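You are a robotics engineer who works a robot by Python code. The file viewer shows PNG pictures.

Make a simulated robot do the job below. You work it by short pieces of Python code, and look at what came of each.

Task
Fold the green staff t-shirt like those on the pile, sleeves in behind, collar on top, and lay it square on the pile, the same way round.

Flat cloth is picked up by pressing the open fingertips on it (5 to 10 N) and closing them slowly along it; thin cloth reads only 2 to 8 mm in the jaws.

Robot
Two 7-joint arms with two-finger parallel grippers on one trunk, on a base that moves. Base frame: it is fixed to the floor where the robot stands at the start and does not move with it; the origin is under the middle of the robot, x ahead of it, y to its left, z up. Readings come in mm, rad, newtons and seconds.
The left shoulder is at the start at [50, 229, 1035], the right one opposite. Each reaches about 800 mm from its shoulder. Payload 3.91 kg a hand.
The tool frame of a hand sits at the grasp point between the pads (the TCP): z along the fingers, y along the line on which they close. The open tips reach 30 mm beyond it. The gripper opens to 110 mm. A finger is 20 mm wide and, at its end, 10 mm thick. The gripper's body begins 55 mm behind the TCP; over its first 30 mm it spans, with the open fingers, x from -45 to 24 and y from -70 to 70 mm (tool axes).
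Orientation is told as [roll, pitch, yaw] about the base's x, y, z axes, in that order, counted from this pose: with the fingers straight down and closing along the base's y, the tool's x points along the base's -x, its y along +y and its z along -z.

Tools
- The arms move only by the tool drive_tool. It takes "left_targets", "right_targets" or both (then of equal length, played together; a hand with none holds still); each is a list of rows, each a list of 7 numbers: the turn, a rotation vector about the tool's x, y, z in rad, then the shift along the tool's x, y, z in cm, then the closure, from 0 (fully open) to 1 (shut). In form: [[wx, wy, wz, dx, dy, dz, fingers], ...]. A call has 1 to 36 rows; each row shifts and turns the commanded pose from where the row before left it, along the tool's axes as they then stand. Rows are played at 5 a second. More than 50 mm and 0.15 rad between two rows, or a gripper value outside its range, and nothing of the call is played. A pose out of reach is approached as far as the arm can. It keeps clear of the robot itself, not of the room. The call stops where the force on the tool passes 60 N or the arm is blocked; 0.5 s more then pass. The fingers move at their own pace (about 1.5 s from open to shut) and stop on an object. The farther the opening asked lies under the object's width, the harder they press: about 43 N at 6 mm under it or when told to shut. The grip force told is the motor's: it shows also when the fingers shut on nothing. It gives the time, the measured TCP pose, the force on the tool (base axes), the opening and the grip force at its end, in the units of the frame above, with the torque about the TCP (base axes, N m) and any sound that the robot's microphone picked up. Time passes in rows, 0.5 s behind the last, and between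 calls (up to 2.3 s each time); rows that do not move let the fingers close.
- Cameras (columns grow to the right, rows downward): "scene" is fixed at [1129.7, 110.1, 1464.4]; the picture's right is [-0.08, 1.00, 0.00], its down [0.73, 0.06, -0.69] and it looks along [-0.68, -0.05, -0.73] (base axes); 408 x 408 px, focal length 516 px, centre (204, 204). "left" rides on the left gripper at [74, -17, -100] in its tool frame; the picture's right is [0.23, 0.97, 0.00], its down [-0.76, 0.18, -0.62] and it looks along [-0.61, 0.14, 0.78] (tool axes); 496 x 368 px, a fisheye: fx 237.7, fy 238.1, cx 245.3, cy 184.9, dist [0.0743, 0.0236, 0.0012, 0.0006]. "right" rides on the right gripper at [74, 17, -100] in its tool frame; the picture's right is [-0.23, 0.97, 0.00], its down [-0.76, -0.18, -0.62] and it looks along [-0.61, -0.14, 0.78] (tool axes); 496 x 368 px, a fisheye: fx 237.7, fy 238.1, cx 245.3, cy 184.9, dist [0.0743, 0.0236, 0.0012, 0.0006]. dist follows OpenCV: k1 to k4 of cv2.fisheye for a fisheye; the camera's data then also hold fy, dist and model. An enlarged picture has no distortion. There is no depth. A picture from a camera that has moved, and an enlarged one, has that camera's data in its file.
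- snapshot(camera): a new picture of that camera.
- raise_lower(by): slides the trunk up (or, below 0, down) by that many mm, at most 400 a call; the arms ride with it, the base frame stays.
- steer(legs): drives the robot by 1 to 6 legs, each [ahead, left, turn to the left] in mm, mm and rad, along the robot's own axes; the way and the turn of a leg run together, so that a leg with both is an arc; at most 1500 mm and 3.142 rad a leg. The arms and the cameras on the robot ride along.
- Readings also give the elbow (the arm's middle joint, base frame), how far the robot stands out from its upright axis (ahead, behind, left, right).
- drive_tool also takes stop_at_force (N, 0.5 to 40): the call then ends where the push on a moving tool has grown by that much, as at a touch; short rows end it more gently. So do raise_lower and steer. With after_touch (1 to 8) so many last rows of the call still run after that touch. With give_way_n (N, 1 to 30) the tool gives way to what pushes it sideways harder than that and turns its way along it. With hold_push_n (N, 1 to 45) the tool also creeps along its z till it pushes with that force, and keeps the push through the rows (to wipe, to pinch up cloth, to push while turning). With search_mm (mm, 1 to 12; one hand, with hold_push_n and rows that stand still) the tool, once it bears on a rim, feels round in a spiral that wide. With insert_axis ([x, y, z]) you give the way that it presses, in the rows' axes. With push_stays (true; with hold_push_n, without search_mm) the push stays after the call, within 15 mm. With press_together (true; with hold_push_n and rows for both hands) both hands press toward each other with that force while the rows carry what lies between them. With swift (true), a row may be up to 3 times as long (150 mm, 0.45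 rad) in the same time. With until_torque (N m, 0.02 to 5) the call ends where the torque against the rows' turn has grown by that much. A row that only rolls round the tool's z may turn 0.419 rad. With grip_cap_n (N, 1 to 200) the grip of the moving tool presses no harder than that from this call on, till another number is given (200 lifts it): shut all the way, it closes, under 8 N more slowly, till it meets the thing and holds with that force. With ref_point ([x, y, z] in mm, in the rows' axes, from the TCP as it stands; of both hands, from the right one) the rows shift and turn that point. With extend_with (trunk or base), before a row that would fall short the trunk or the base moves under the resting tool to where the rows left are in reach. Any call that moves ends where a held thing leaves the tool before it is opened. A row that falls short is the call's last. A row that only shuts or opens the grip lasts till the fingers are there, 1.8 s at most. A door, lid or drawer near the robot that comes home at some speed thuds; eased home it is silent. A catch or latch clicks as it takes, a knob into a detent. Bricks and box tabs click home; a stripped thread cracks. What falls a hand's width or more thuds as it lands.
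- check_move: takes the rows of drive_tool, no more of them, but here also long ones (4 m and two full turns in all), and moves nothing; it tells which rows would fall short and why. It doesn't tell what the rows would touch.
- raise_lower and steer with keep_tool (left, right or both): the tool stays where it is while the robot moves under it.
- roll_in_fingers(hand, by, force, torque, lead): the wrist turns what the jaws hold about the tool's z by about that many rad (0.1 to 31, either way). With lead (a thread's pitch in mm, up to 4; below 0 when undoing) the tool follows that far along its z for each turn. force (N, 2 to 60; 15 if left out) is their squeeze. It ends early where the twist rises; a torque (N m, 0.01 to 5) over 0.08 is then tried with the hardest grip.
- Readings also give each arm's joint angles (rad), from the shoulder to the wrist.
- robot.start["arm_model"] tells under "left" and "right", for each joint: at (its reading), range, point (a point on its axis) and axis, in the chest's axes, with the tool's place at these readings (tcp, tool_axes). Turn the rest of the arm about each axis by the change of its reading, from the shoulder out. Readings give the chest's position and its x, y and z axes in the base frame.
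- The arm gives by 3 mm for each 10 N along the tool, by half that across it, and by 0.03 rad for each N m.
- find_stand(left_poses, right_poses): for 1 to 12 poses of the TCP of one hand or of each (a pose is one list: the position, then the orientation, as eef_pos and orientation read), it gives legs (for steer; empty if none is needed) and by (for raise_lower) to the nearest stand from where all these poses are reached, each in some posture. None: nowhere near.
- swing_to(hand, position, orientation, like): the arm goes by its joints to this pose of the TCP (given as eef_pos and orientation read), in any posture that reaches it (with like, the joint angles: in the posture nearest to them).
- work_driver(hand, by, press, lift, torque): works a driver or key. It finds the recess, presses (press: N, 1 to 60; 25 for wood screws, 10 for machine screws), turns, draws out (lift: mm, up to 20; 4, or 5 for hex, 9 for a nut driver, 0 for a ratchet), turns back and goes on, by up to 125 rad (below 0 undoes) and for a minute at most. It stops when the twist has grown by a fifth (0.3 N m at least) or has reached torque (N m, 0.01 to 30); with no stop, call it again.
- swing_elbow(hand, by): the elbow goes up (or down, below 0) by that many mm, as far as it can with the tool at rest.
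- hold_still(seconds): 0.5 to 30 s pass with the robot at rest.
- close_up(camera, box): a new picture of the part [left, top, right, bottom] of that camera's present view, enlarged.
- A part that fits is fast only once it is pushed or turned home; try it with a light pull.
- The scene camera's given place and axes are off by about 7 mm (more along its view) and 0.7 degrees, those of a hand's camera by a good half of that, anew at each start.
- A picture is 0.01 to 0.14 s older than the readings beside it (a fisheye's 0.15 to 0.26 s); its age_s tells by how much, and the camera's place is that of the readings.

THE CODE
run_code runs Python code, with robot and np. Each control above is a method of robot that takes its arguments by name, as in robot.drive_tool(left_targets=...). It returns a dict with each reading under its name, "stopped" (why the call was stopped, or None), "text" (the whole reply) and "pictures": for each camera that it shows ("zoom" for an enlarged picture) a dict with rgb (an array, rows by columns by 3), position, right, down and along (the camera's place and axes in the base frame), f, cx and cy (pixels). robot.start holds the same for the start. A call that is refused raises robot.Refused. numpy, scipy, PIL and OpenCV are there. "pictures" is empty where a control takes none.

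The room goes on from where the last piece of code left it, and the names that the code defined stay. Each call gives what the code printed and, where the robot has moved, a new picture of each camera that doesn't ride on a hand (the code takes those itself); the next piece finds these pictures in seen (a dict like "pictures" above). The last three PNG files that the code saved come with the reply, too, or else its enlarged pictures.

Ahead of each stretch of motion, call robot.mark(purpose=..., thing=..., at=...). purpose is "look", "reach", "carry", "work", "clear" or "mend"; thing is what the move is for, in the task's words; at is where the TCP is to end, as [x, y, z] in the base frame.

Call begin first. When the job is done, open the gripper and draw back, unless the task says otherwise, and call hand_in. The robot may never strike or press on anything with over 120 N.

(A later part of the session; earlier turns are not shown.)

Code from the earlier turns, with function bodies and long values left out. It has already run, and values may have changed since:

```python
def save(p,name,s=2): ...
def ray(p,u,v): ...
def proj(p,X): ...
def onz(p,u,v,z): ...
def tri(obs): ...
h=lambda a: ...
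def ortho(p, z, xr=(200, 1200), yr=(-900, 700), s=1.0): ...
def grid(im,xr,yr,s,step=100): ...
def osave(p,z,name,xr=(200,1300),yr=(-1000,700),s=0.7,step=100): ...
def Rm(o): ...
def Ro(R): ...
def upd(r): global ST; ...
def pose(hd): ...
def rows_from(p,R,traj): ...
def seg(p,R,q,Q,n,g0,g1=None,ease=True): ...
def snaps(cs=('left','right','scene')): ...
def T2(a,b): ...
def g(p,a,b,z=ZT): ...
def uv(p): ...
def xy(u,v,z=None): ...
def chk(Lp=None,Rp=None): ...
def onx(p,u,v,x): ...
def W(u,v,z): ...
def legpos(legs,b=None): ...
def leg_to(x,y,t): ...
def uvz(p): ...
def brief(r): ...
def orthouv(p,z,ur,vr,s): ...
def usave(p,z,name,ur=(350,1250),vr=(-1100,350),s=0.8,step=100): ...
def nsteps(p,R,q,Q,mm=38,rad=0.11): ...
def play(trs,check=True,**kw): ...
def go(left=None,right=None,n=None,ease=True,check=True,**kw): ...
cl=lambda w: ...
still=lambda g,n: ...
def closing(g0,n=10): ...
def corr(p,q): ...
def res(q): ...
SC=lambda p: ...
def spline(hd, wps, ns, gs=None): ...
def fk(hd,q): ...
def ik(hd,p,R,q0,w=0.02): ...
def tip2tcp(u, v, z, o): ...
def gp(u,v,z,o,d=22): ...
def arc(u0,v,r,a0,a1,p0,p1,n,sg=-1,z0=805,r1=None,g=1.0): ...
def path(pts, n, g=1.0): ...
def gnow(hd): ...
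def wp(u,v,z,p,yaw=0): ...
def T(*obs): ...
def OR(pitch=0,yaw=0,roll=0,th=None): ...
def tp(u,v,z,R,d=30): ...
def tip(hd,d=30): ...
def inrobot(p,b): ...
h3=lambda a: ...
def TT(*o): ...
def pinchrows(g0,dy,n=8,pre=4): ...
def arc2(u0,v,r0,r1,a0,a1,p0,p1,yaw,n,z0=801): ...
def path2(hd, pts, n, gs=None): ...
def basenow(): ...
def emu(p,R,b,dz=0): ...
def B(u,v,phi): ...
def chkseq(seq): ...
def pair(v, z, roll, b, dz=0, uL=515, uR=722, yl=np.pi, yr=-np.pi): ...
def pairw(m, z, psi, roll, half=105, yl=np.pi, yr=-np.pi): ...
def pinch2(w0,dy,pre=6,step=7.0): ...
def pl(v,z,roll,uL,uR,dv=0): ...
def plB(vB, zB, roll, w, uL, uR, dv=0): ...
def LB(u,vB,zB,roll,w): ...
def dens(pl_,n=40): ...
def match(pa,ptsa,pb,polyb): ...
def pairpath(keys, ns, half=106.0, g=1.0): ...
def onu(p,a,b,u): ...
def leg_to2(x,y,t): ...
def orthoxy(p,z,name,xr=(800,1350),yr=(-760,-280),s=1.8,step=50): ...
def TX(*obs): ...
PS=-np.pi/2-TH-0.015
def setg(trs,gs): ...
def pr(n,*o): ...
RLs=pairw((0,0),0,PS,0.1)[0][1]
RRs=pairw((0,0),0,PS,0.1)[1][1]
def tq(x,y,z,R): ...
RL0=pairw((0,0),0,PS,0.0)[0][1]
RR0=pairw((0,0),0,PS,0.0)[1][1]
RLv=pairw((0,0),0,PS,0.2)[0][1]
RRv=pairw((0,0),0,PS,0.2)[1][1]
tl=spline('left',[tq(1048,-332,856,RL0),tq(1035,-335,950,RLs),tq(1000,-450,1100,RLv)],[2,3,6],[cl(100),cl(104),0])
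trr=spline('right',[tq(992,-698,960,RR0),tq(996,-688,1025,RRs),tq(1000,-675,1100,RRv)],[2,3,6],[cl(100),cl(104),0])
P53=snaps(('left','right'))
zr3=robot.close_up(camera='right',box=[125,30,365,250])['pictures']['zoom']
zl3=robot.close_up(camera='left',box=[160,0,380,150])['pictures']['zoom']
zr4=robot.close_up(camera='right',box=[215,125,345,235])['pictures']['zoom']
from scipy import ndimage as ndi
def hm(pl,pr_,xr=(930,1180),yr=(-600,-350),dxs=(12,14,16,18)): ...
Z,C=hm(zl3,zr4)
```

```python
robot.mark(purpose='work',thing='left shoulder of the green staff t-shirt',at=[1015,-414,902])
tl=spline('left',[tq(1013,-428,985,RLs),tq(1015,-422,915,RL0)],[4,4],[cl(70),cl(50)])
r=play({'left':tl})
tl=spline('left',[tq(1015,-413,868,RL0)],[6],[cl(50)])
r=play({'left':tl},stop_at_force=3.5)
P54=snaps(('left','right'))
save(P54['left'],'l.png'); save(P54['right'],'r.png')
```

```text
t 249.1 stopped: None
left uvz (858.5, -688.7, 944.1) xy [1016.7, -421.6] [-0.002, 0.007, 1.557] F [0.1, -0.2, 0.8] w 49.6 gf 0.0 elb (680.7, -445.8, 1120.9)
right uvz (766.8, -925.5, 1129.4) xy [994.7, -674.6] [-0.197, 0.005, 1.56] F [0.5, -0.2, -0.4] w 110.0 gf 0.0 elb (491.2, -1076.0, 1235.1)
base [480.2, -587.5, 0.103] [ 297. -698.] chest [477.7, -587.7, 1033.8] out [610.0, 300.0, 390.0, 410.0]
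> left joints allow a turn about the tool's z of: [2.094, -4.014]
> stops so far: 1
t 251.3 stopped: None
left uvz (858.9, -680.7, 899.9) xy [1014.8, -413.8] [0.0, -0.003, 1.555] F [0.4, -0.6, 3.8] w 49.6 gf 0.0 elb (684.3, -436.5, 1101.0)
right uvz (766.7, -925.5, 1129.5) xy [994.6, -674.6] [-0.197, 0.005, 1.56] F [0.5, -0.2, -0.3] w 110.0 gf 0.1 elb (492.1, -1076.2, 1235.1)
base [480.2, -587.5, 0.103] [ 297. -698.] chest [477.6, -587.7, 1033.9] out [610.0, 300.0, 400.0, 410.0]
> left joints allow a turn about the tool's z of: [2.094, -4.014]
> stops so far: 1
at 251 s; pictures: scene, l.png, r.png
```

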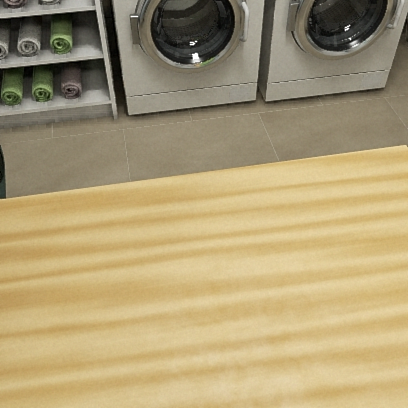

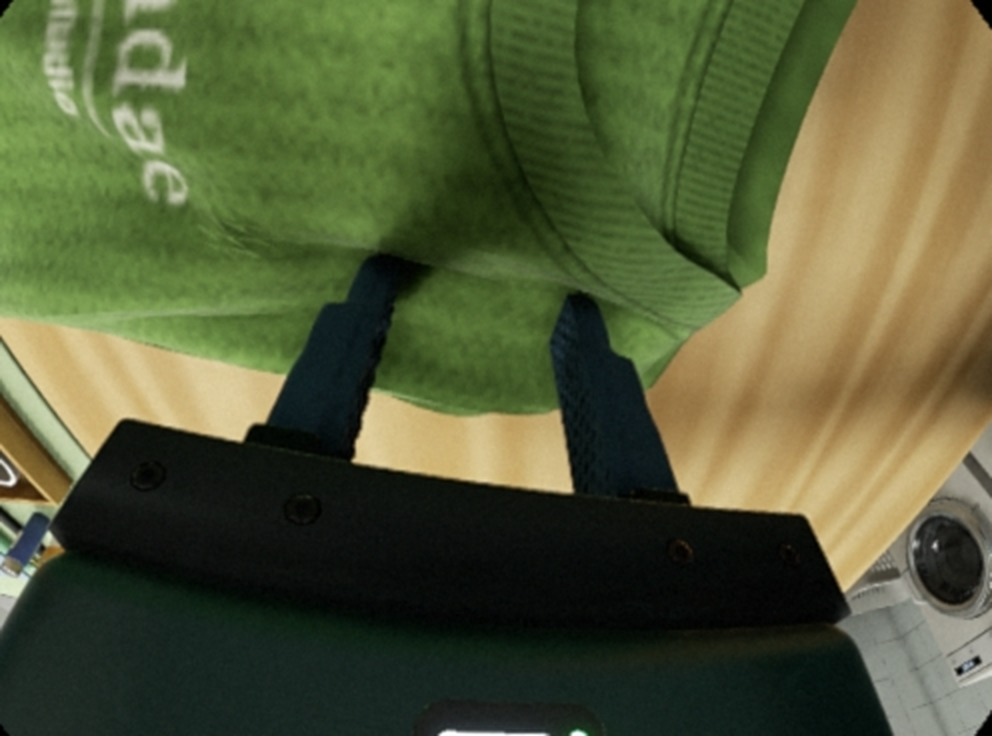

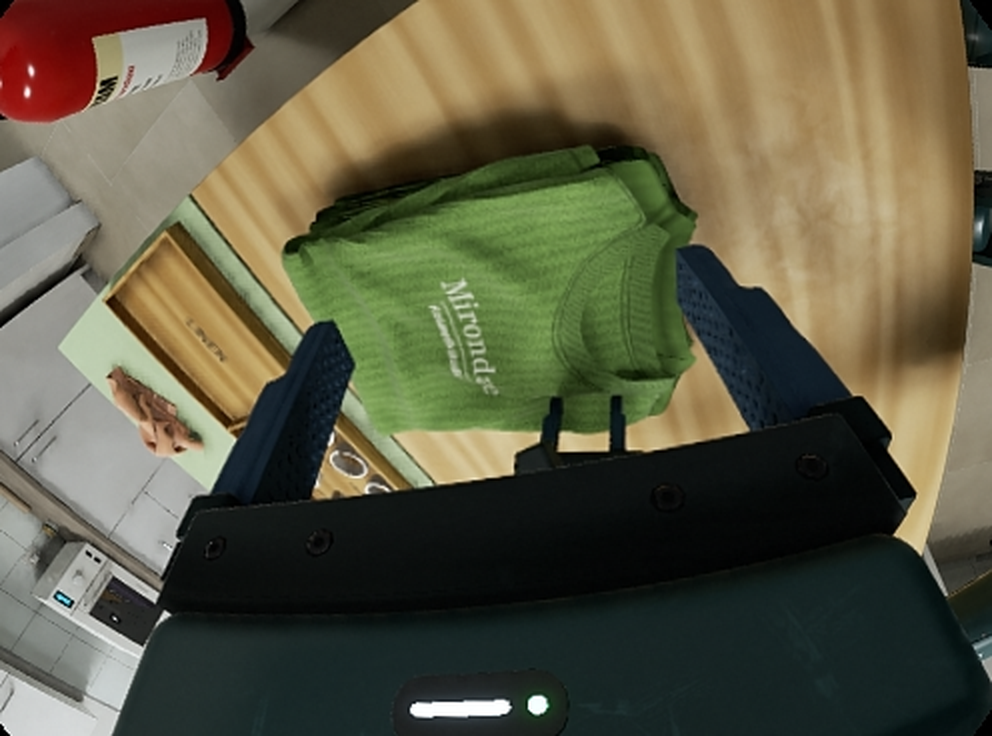

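```python
robot.mark(purpose='clear',thing='green staff t-shirt',at=[975,-460,1130])
tl=spline('left',[tq(1015,-409,920,RL0),tq(980,-460,1100,RLv)],[3,7],[cl(50),0])
r=play({'left':tl})
P55=snaps(('left','right'))
zr5=robot.close_up(camera='right',box=[125,30,365,250])['pictures']['zoom']; save(zr5,'zr.png',2)
zl5=robot.close_up(camera='left',box=[150,0,370,150])['pictures']['zoom']
zr6=robot.close_up(camera='right',box=[215,125,345,235])['pictures']['zoom']
orthoxy(P55['left'],878,'ol.png'); orthoxy(P55['right'],878,'or.png')
Z,C=hm(zl5,zr6)
print('     '+' '.join('%7d'%(-350-j/2) for j in range(40,500,40)))
for i in range(20,500,40): print('%4d '%(1180-i/2)+' '.join('%3d/%.1f'%(Z[i,j],C[i,j]) for j in range(40,500,40)))
```

```text
t 253.9 stopped: None
left uvz (806.4, -713.6, 1127.7) xy [973.6, -460.0] [-0.198, -0.003, 1.557] F [0.3, -0.5, 0.8] w 110.0 gf 0.1 elb (636.5, -453.7, 1213.0)
right uvz (767.0, -925.6, 1129.2) xy [994.9, -674.6] [-0.197, 0.005, 1.56] F [0.9, -0.1, -0.5] w 110.0 gf 0.1 elb (492.1, -1076.2, 1235.1)
base [480.2, -587.5, 0.103] [ 297. -698.] chest [477.8, -587.4, 1034.6] out [580.0, 300.0, 370.0, 410.0]
> left joints allow a turn about the tool's z of: [2.269, -4.014]
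> stops so far: 1
        -370    -390    -410    -430    -450    -470    -490    -510    -530    -550    -570    -590
1170 876/0.5 874/0.4 884/0.6 878/0.6 902/0.5 924/0.5 930/0.3 850/0.3 854/0.2 858/0.0 860/0.0 850/0.0
1150 874/0.3 924/0.2 854/0.4 876/0.6 876/0.7 880/0.8 878/0.8 850/0.7 878/0.6 880/0.5 858/0.1 852/0.1
1130 874/0.7 864/0.3 892/0.5 878/0.7 878/0.6 882/0.8 878/0.9 878/1.0 878/0.9 882/0.7 888/0.5 856/0.3
1110 874/0.7 888/0.3 890/0.7 880/0.9 880/0.5 882/0.8 878/0.9 878/0.9 878/0.9 898/0.7 888/0.8 890/0.2
1090 934/0.5 888/0.4 888/0.6 884/0.4 884/0.5 884/0.8 878/0.8 878/0.8 880/0.8 882/0.8 888/0.8 888/0.3
1070 880/0.6 882/0.5 884/0.5 888/0.7 886/0.8 888/0.7 890/0.7 924/0.4 884/0.6 886/0.5 894/0.4 868/0.4
1050 882/0.8 884/0.5 882/0.6 886/0.5 888/0.7 888/0.7 892/0.6 892/0.7 894/0.5 894/0.7 896/0.6 890/0.4
1030 884/0.8 886/0.4 884/0.5 888/0.4 892/0.7 886/0.8 884/0.8 892/0.6 894/0.7 892/0.6 886/0.7 884/0.7
1010 886/0.7 866/0.3 886/0.6 890/0.5 894/0.8 884/0.6 882/0.8 874/0.9 892/0.4 882/0.4 884/0.5 882/0.8
 990 888/0.7 890/0.7 888/0.6 890/0.6 894/0.6 894/0.8 892/0.8 872/0.9 872/0.7 872/0.3 876/0.6 878/0.5
 970 884/0.5 868/0.4 888/0.6 888/0.7 882/0.6 868/0.7 868/0.9 868/1.0 868/0.9 870/0.8 874/0.5 876/0.6
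 950 856/0.5 860/0.3 926/0.2 878/0.3 882/0.6 872/0.9 878/0.9 868/0.9 868/1.0 868/0.9 872/0.6 904/0.1
at 254 s; pictures: scene, zr.png, ol.png, or.png
```

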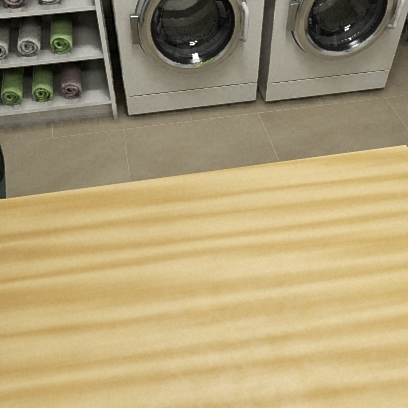

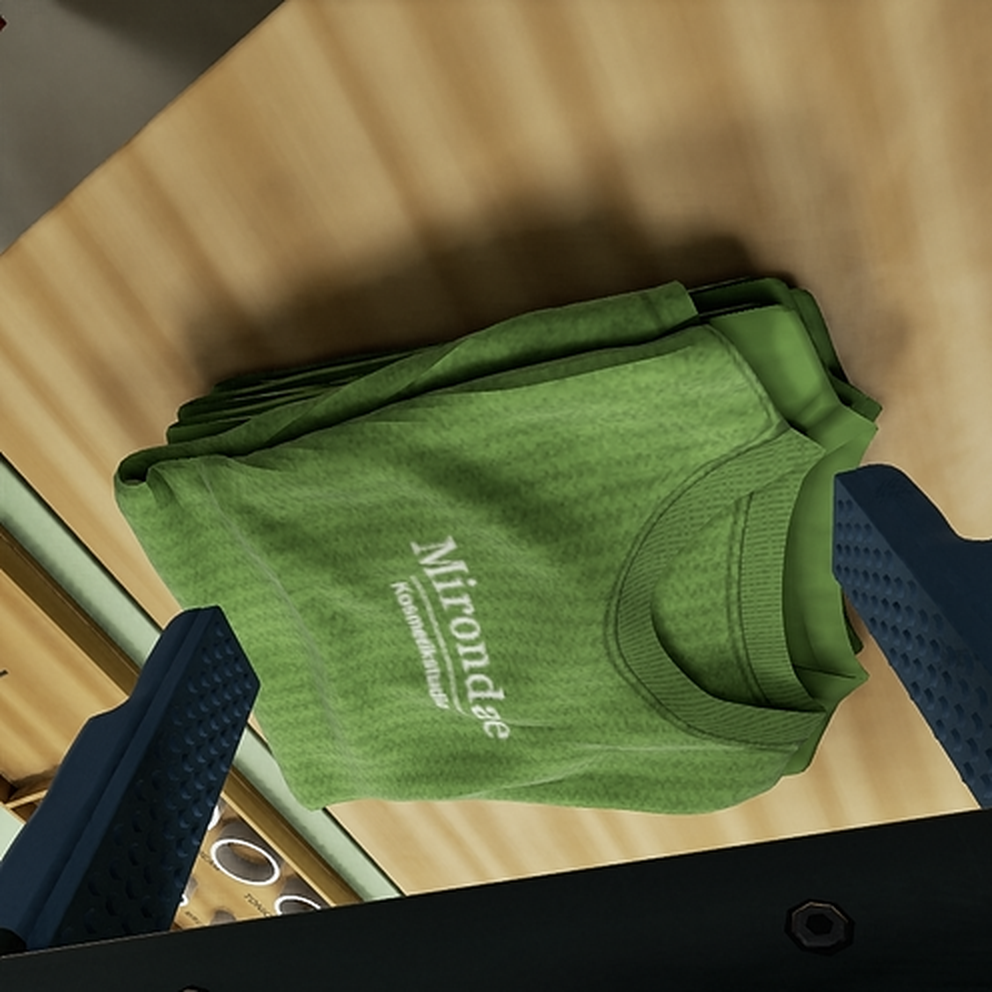

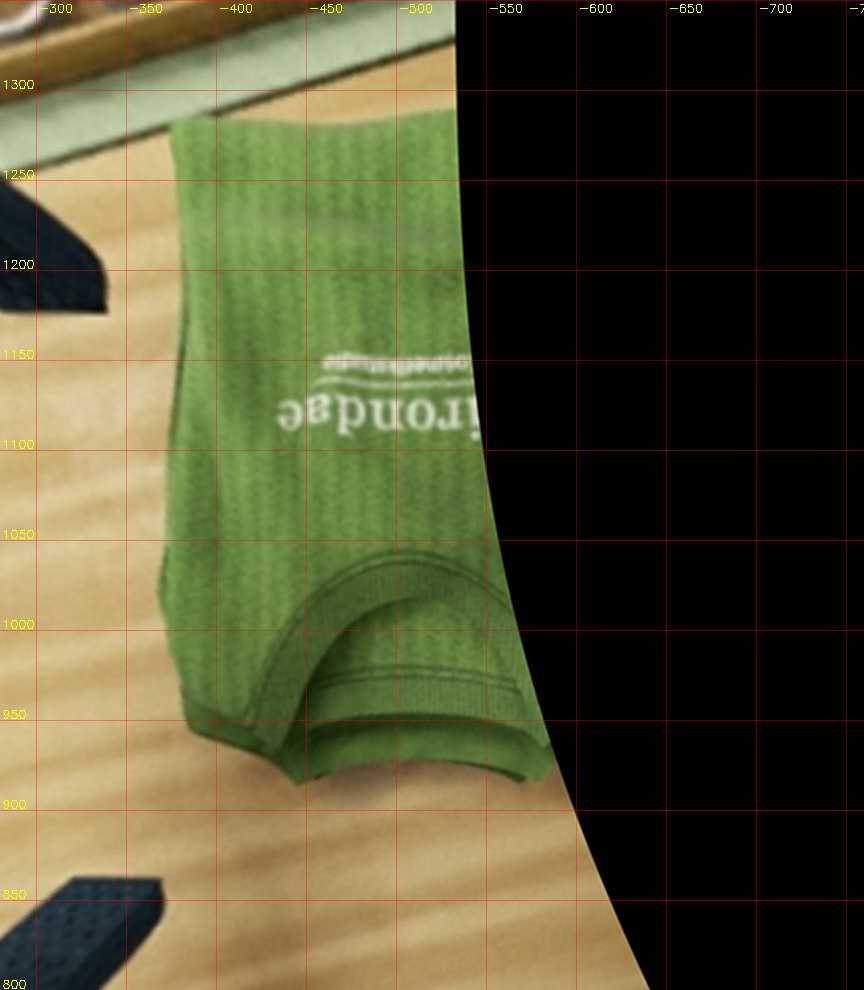

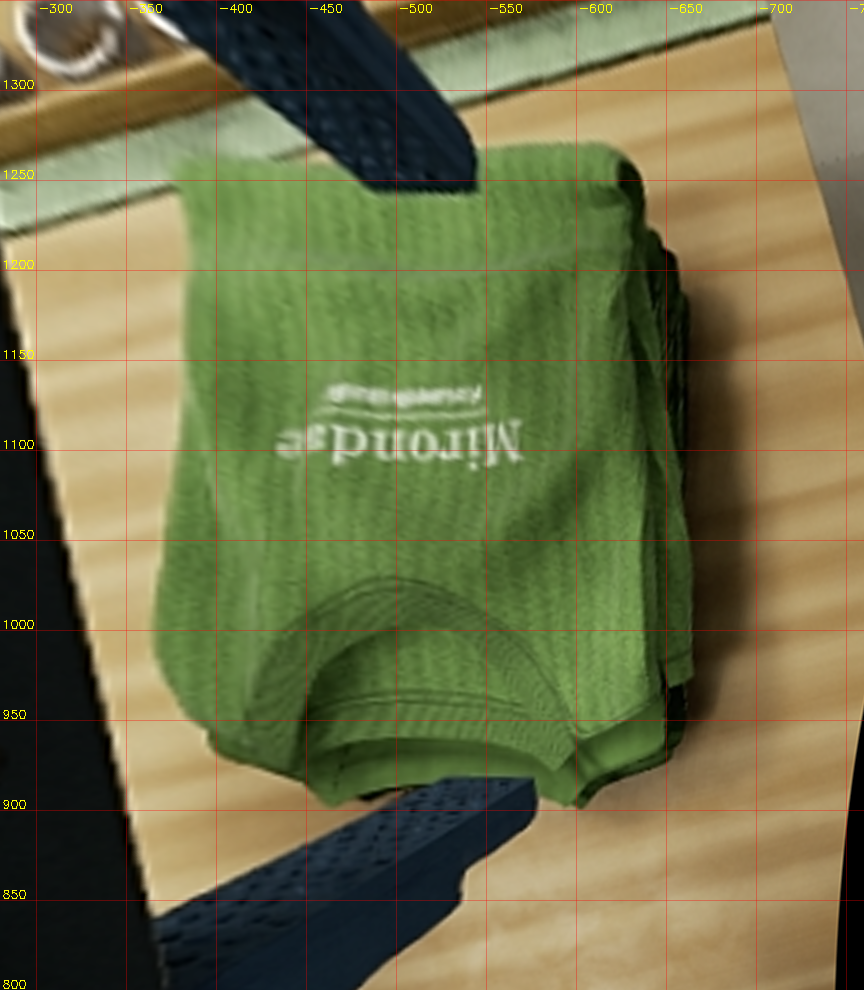

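Request:
hand_in()

```text
Handed in.
```

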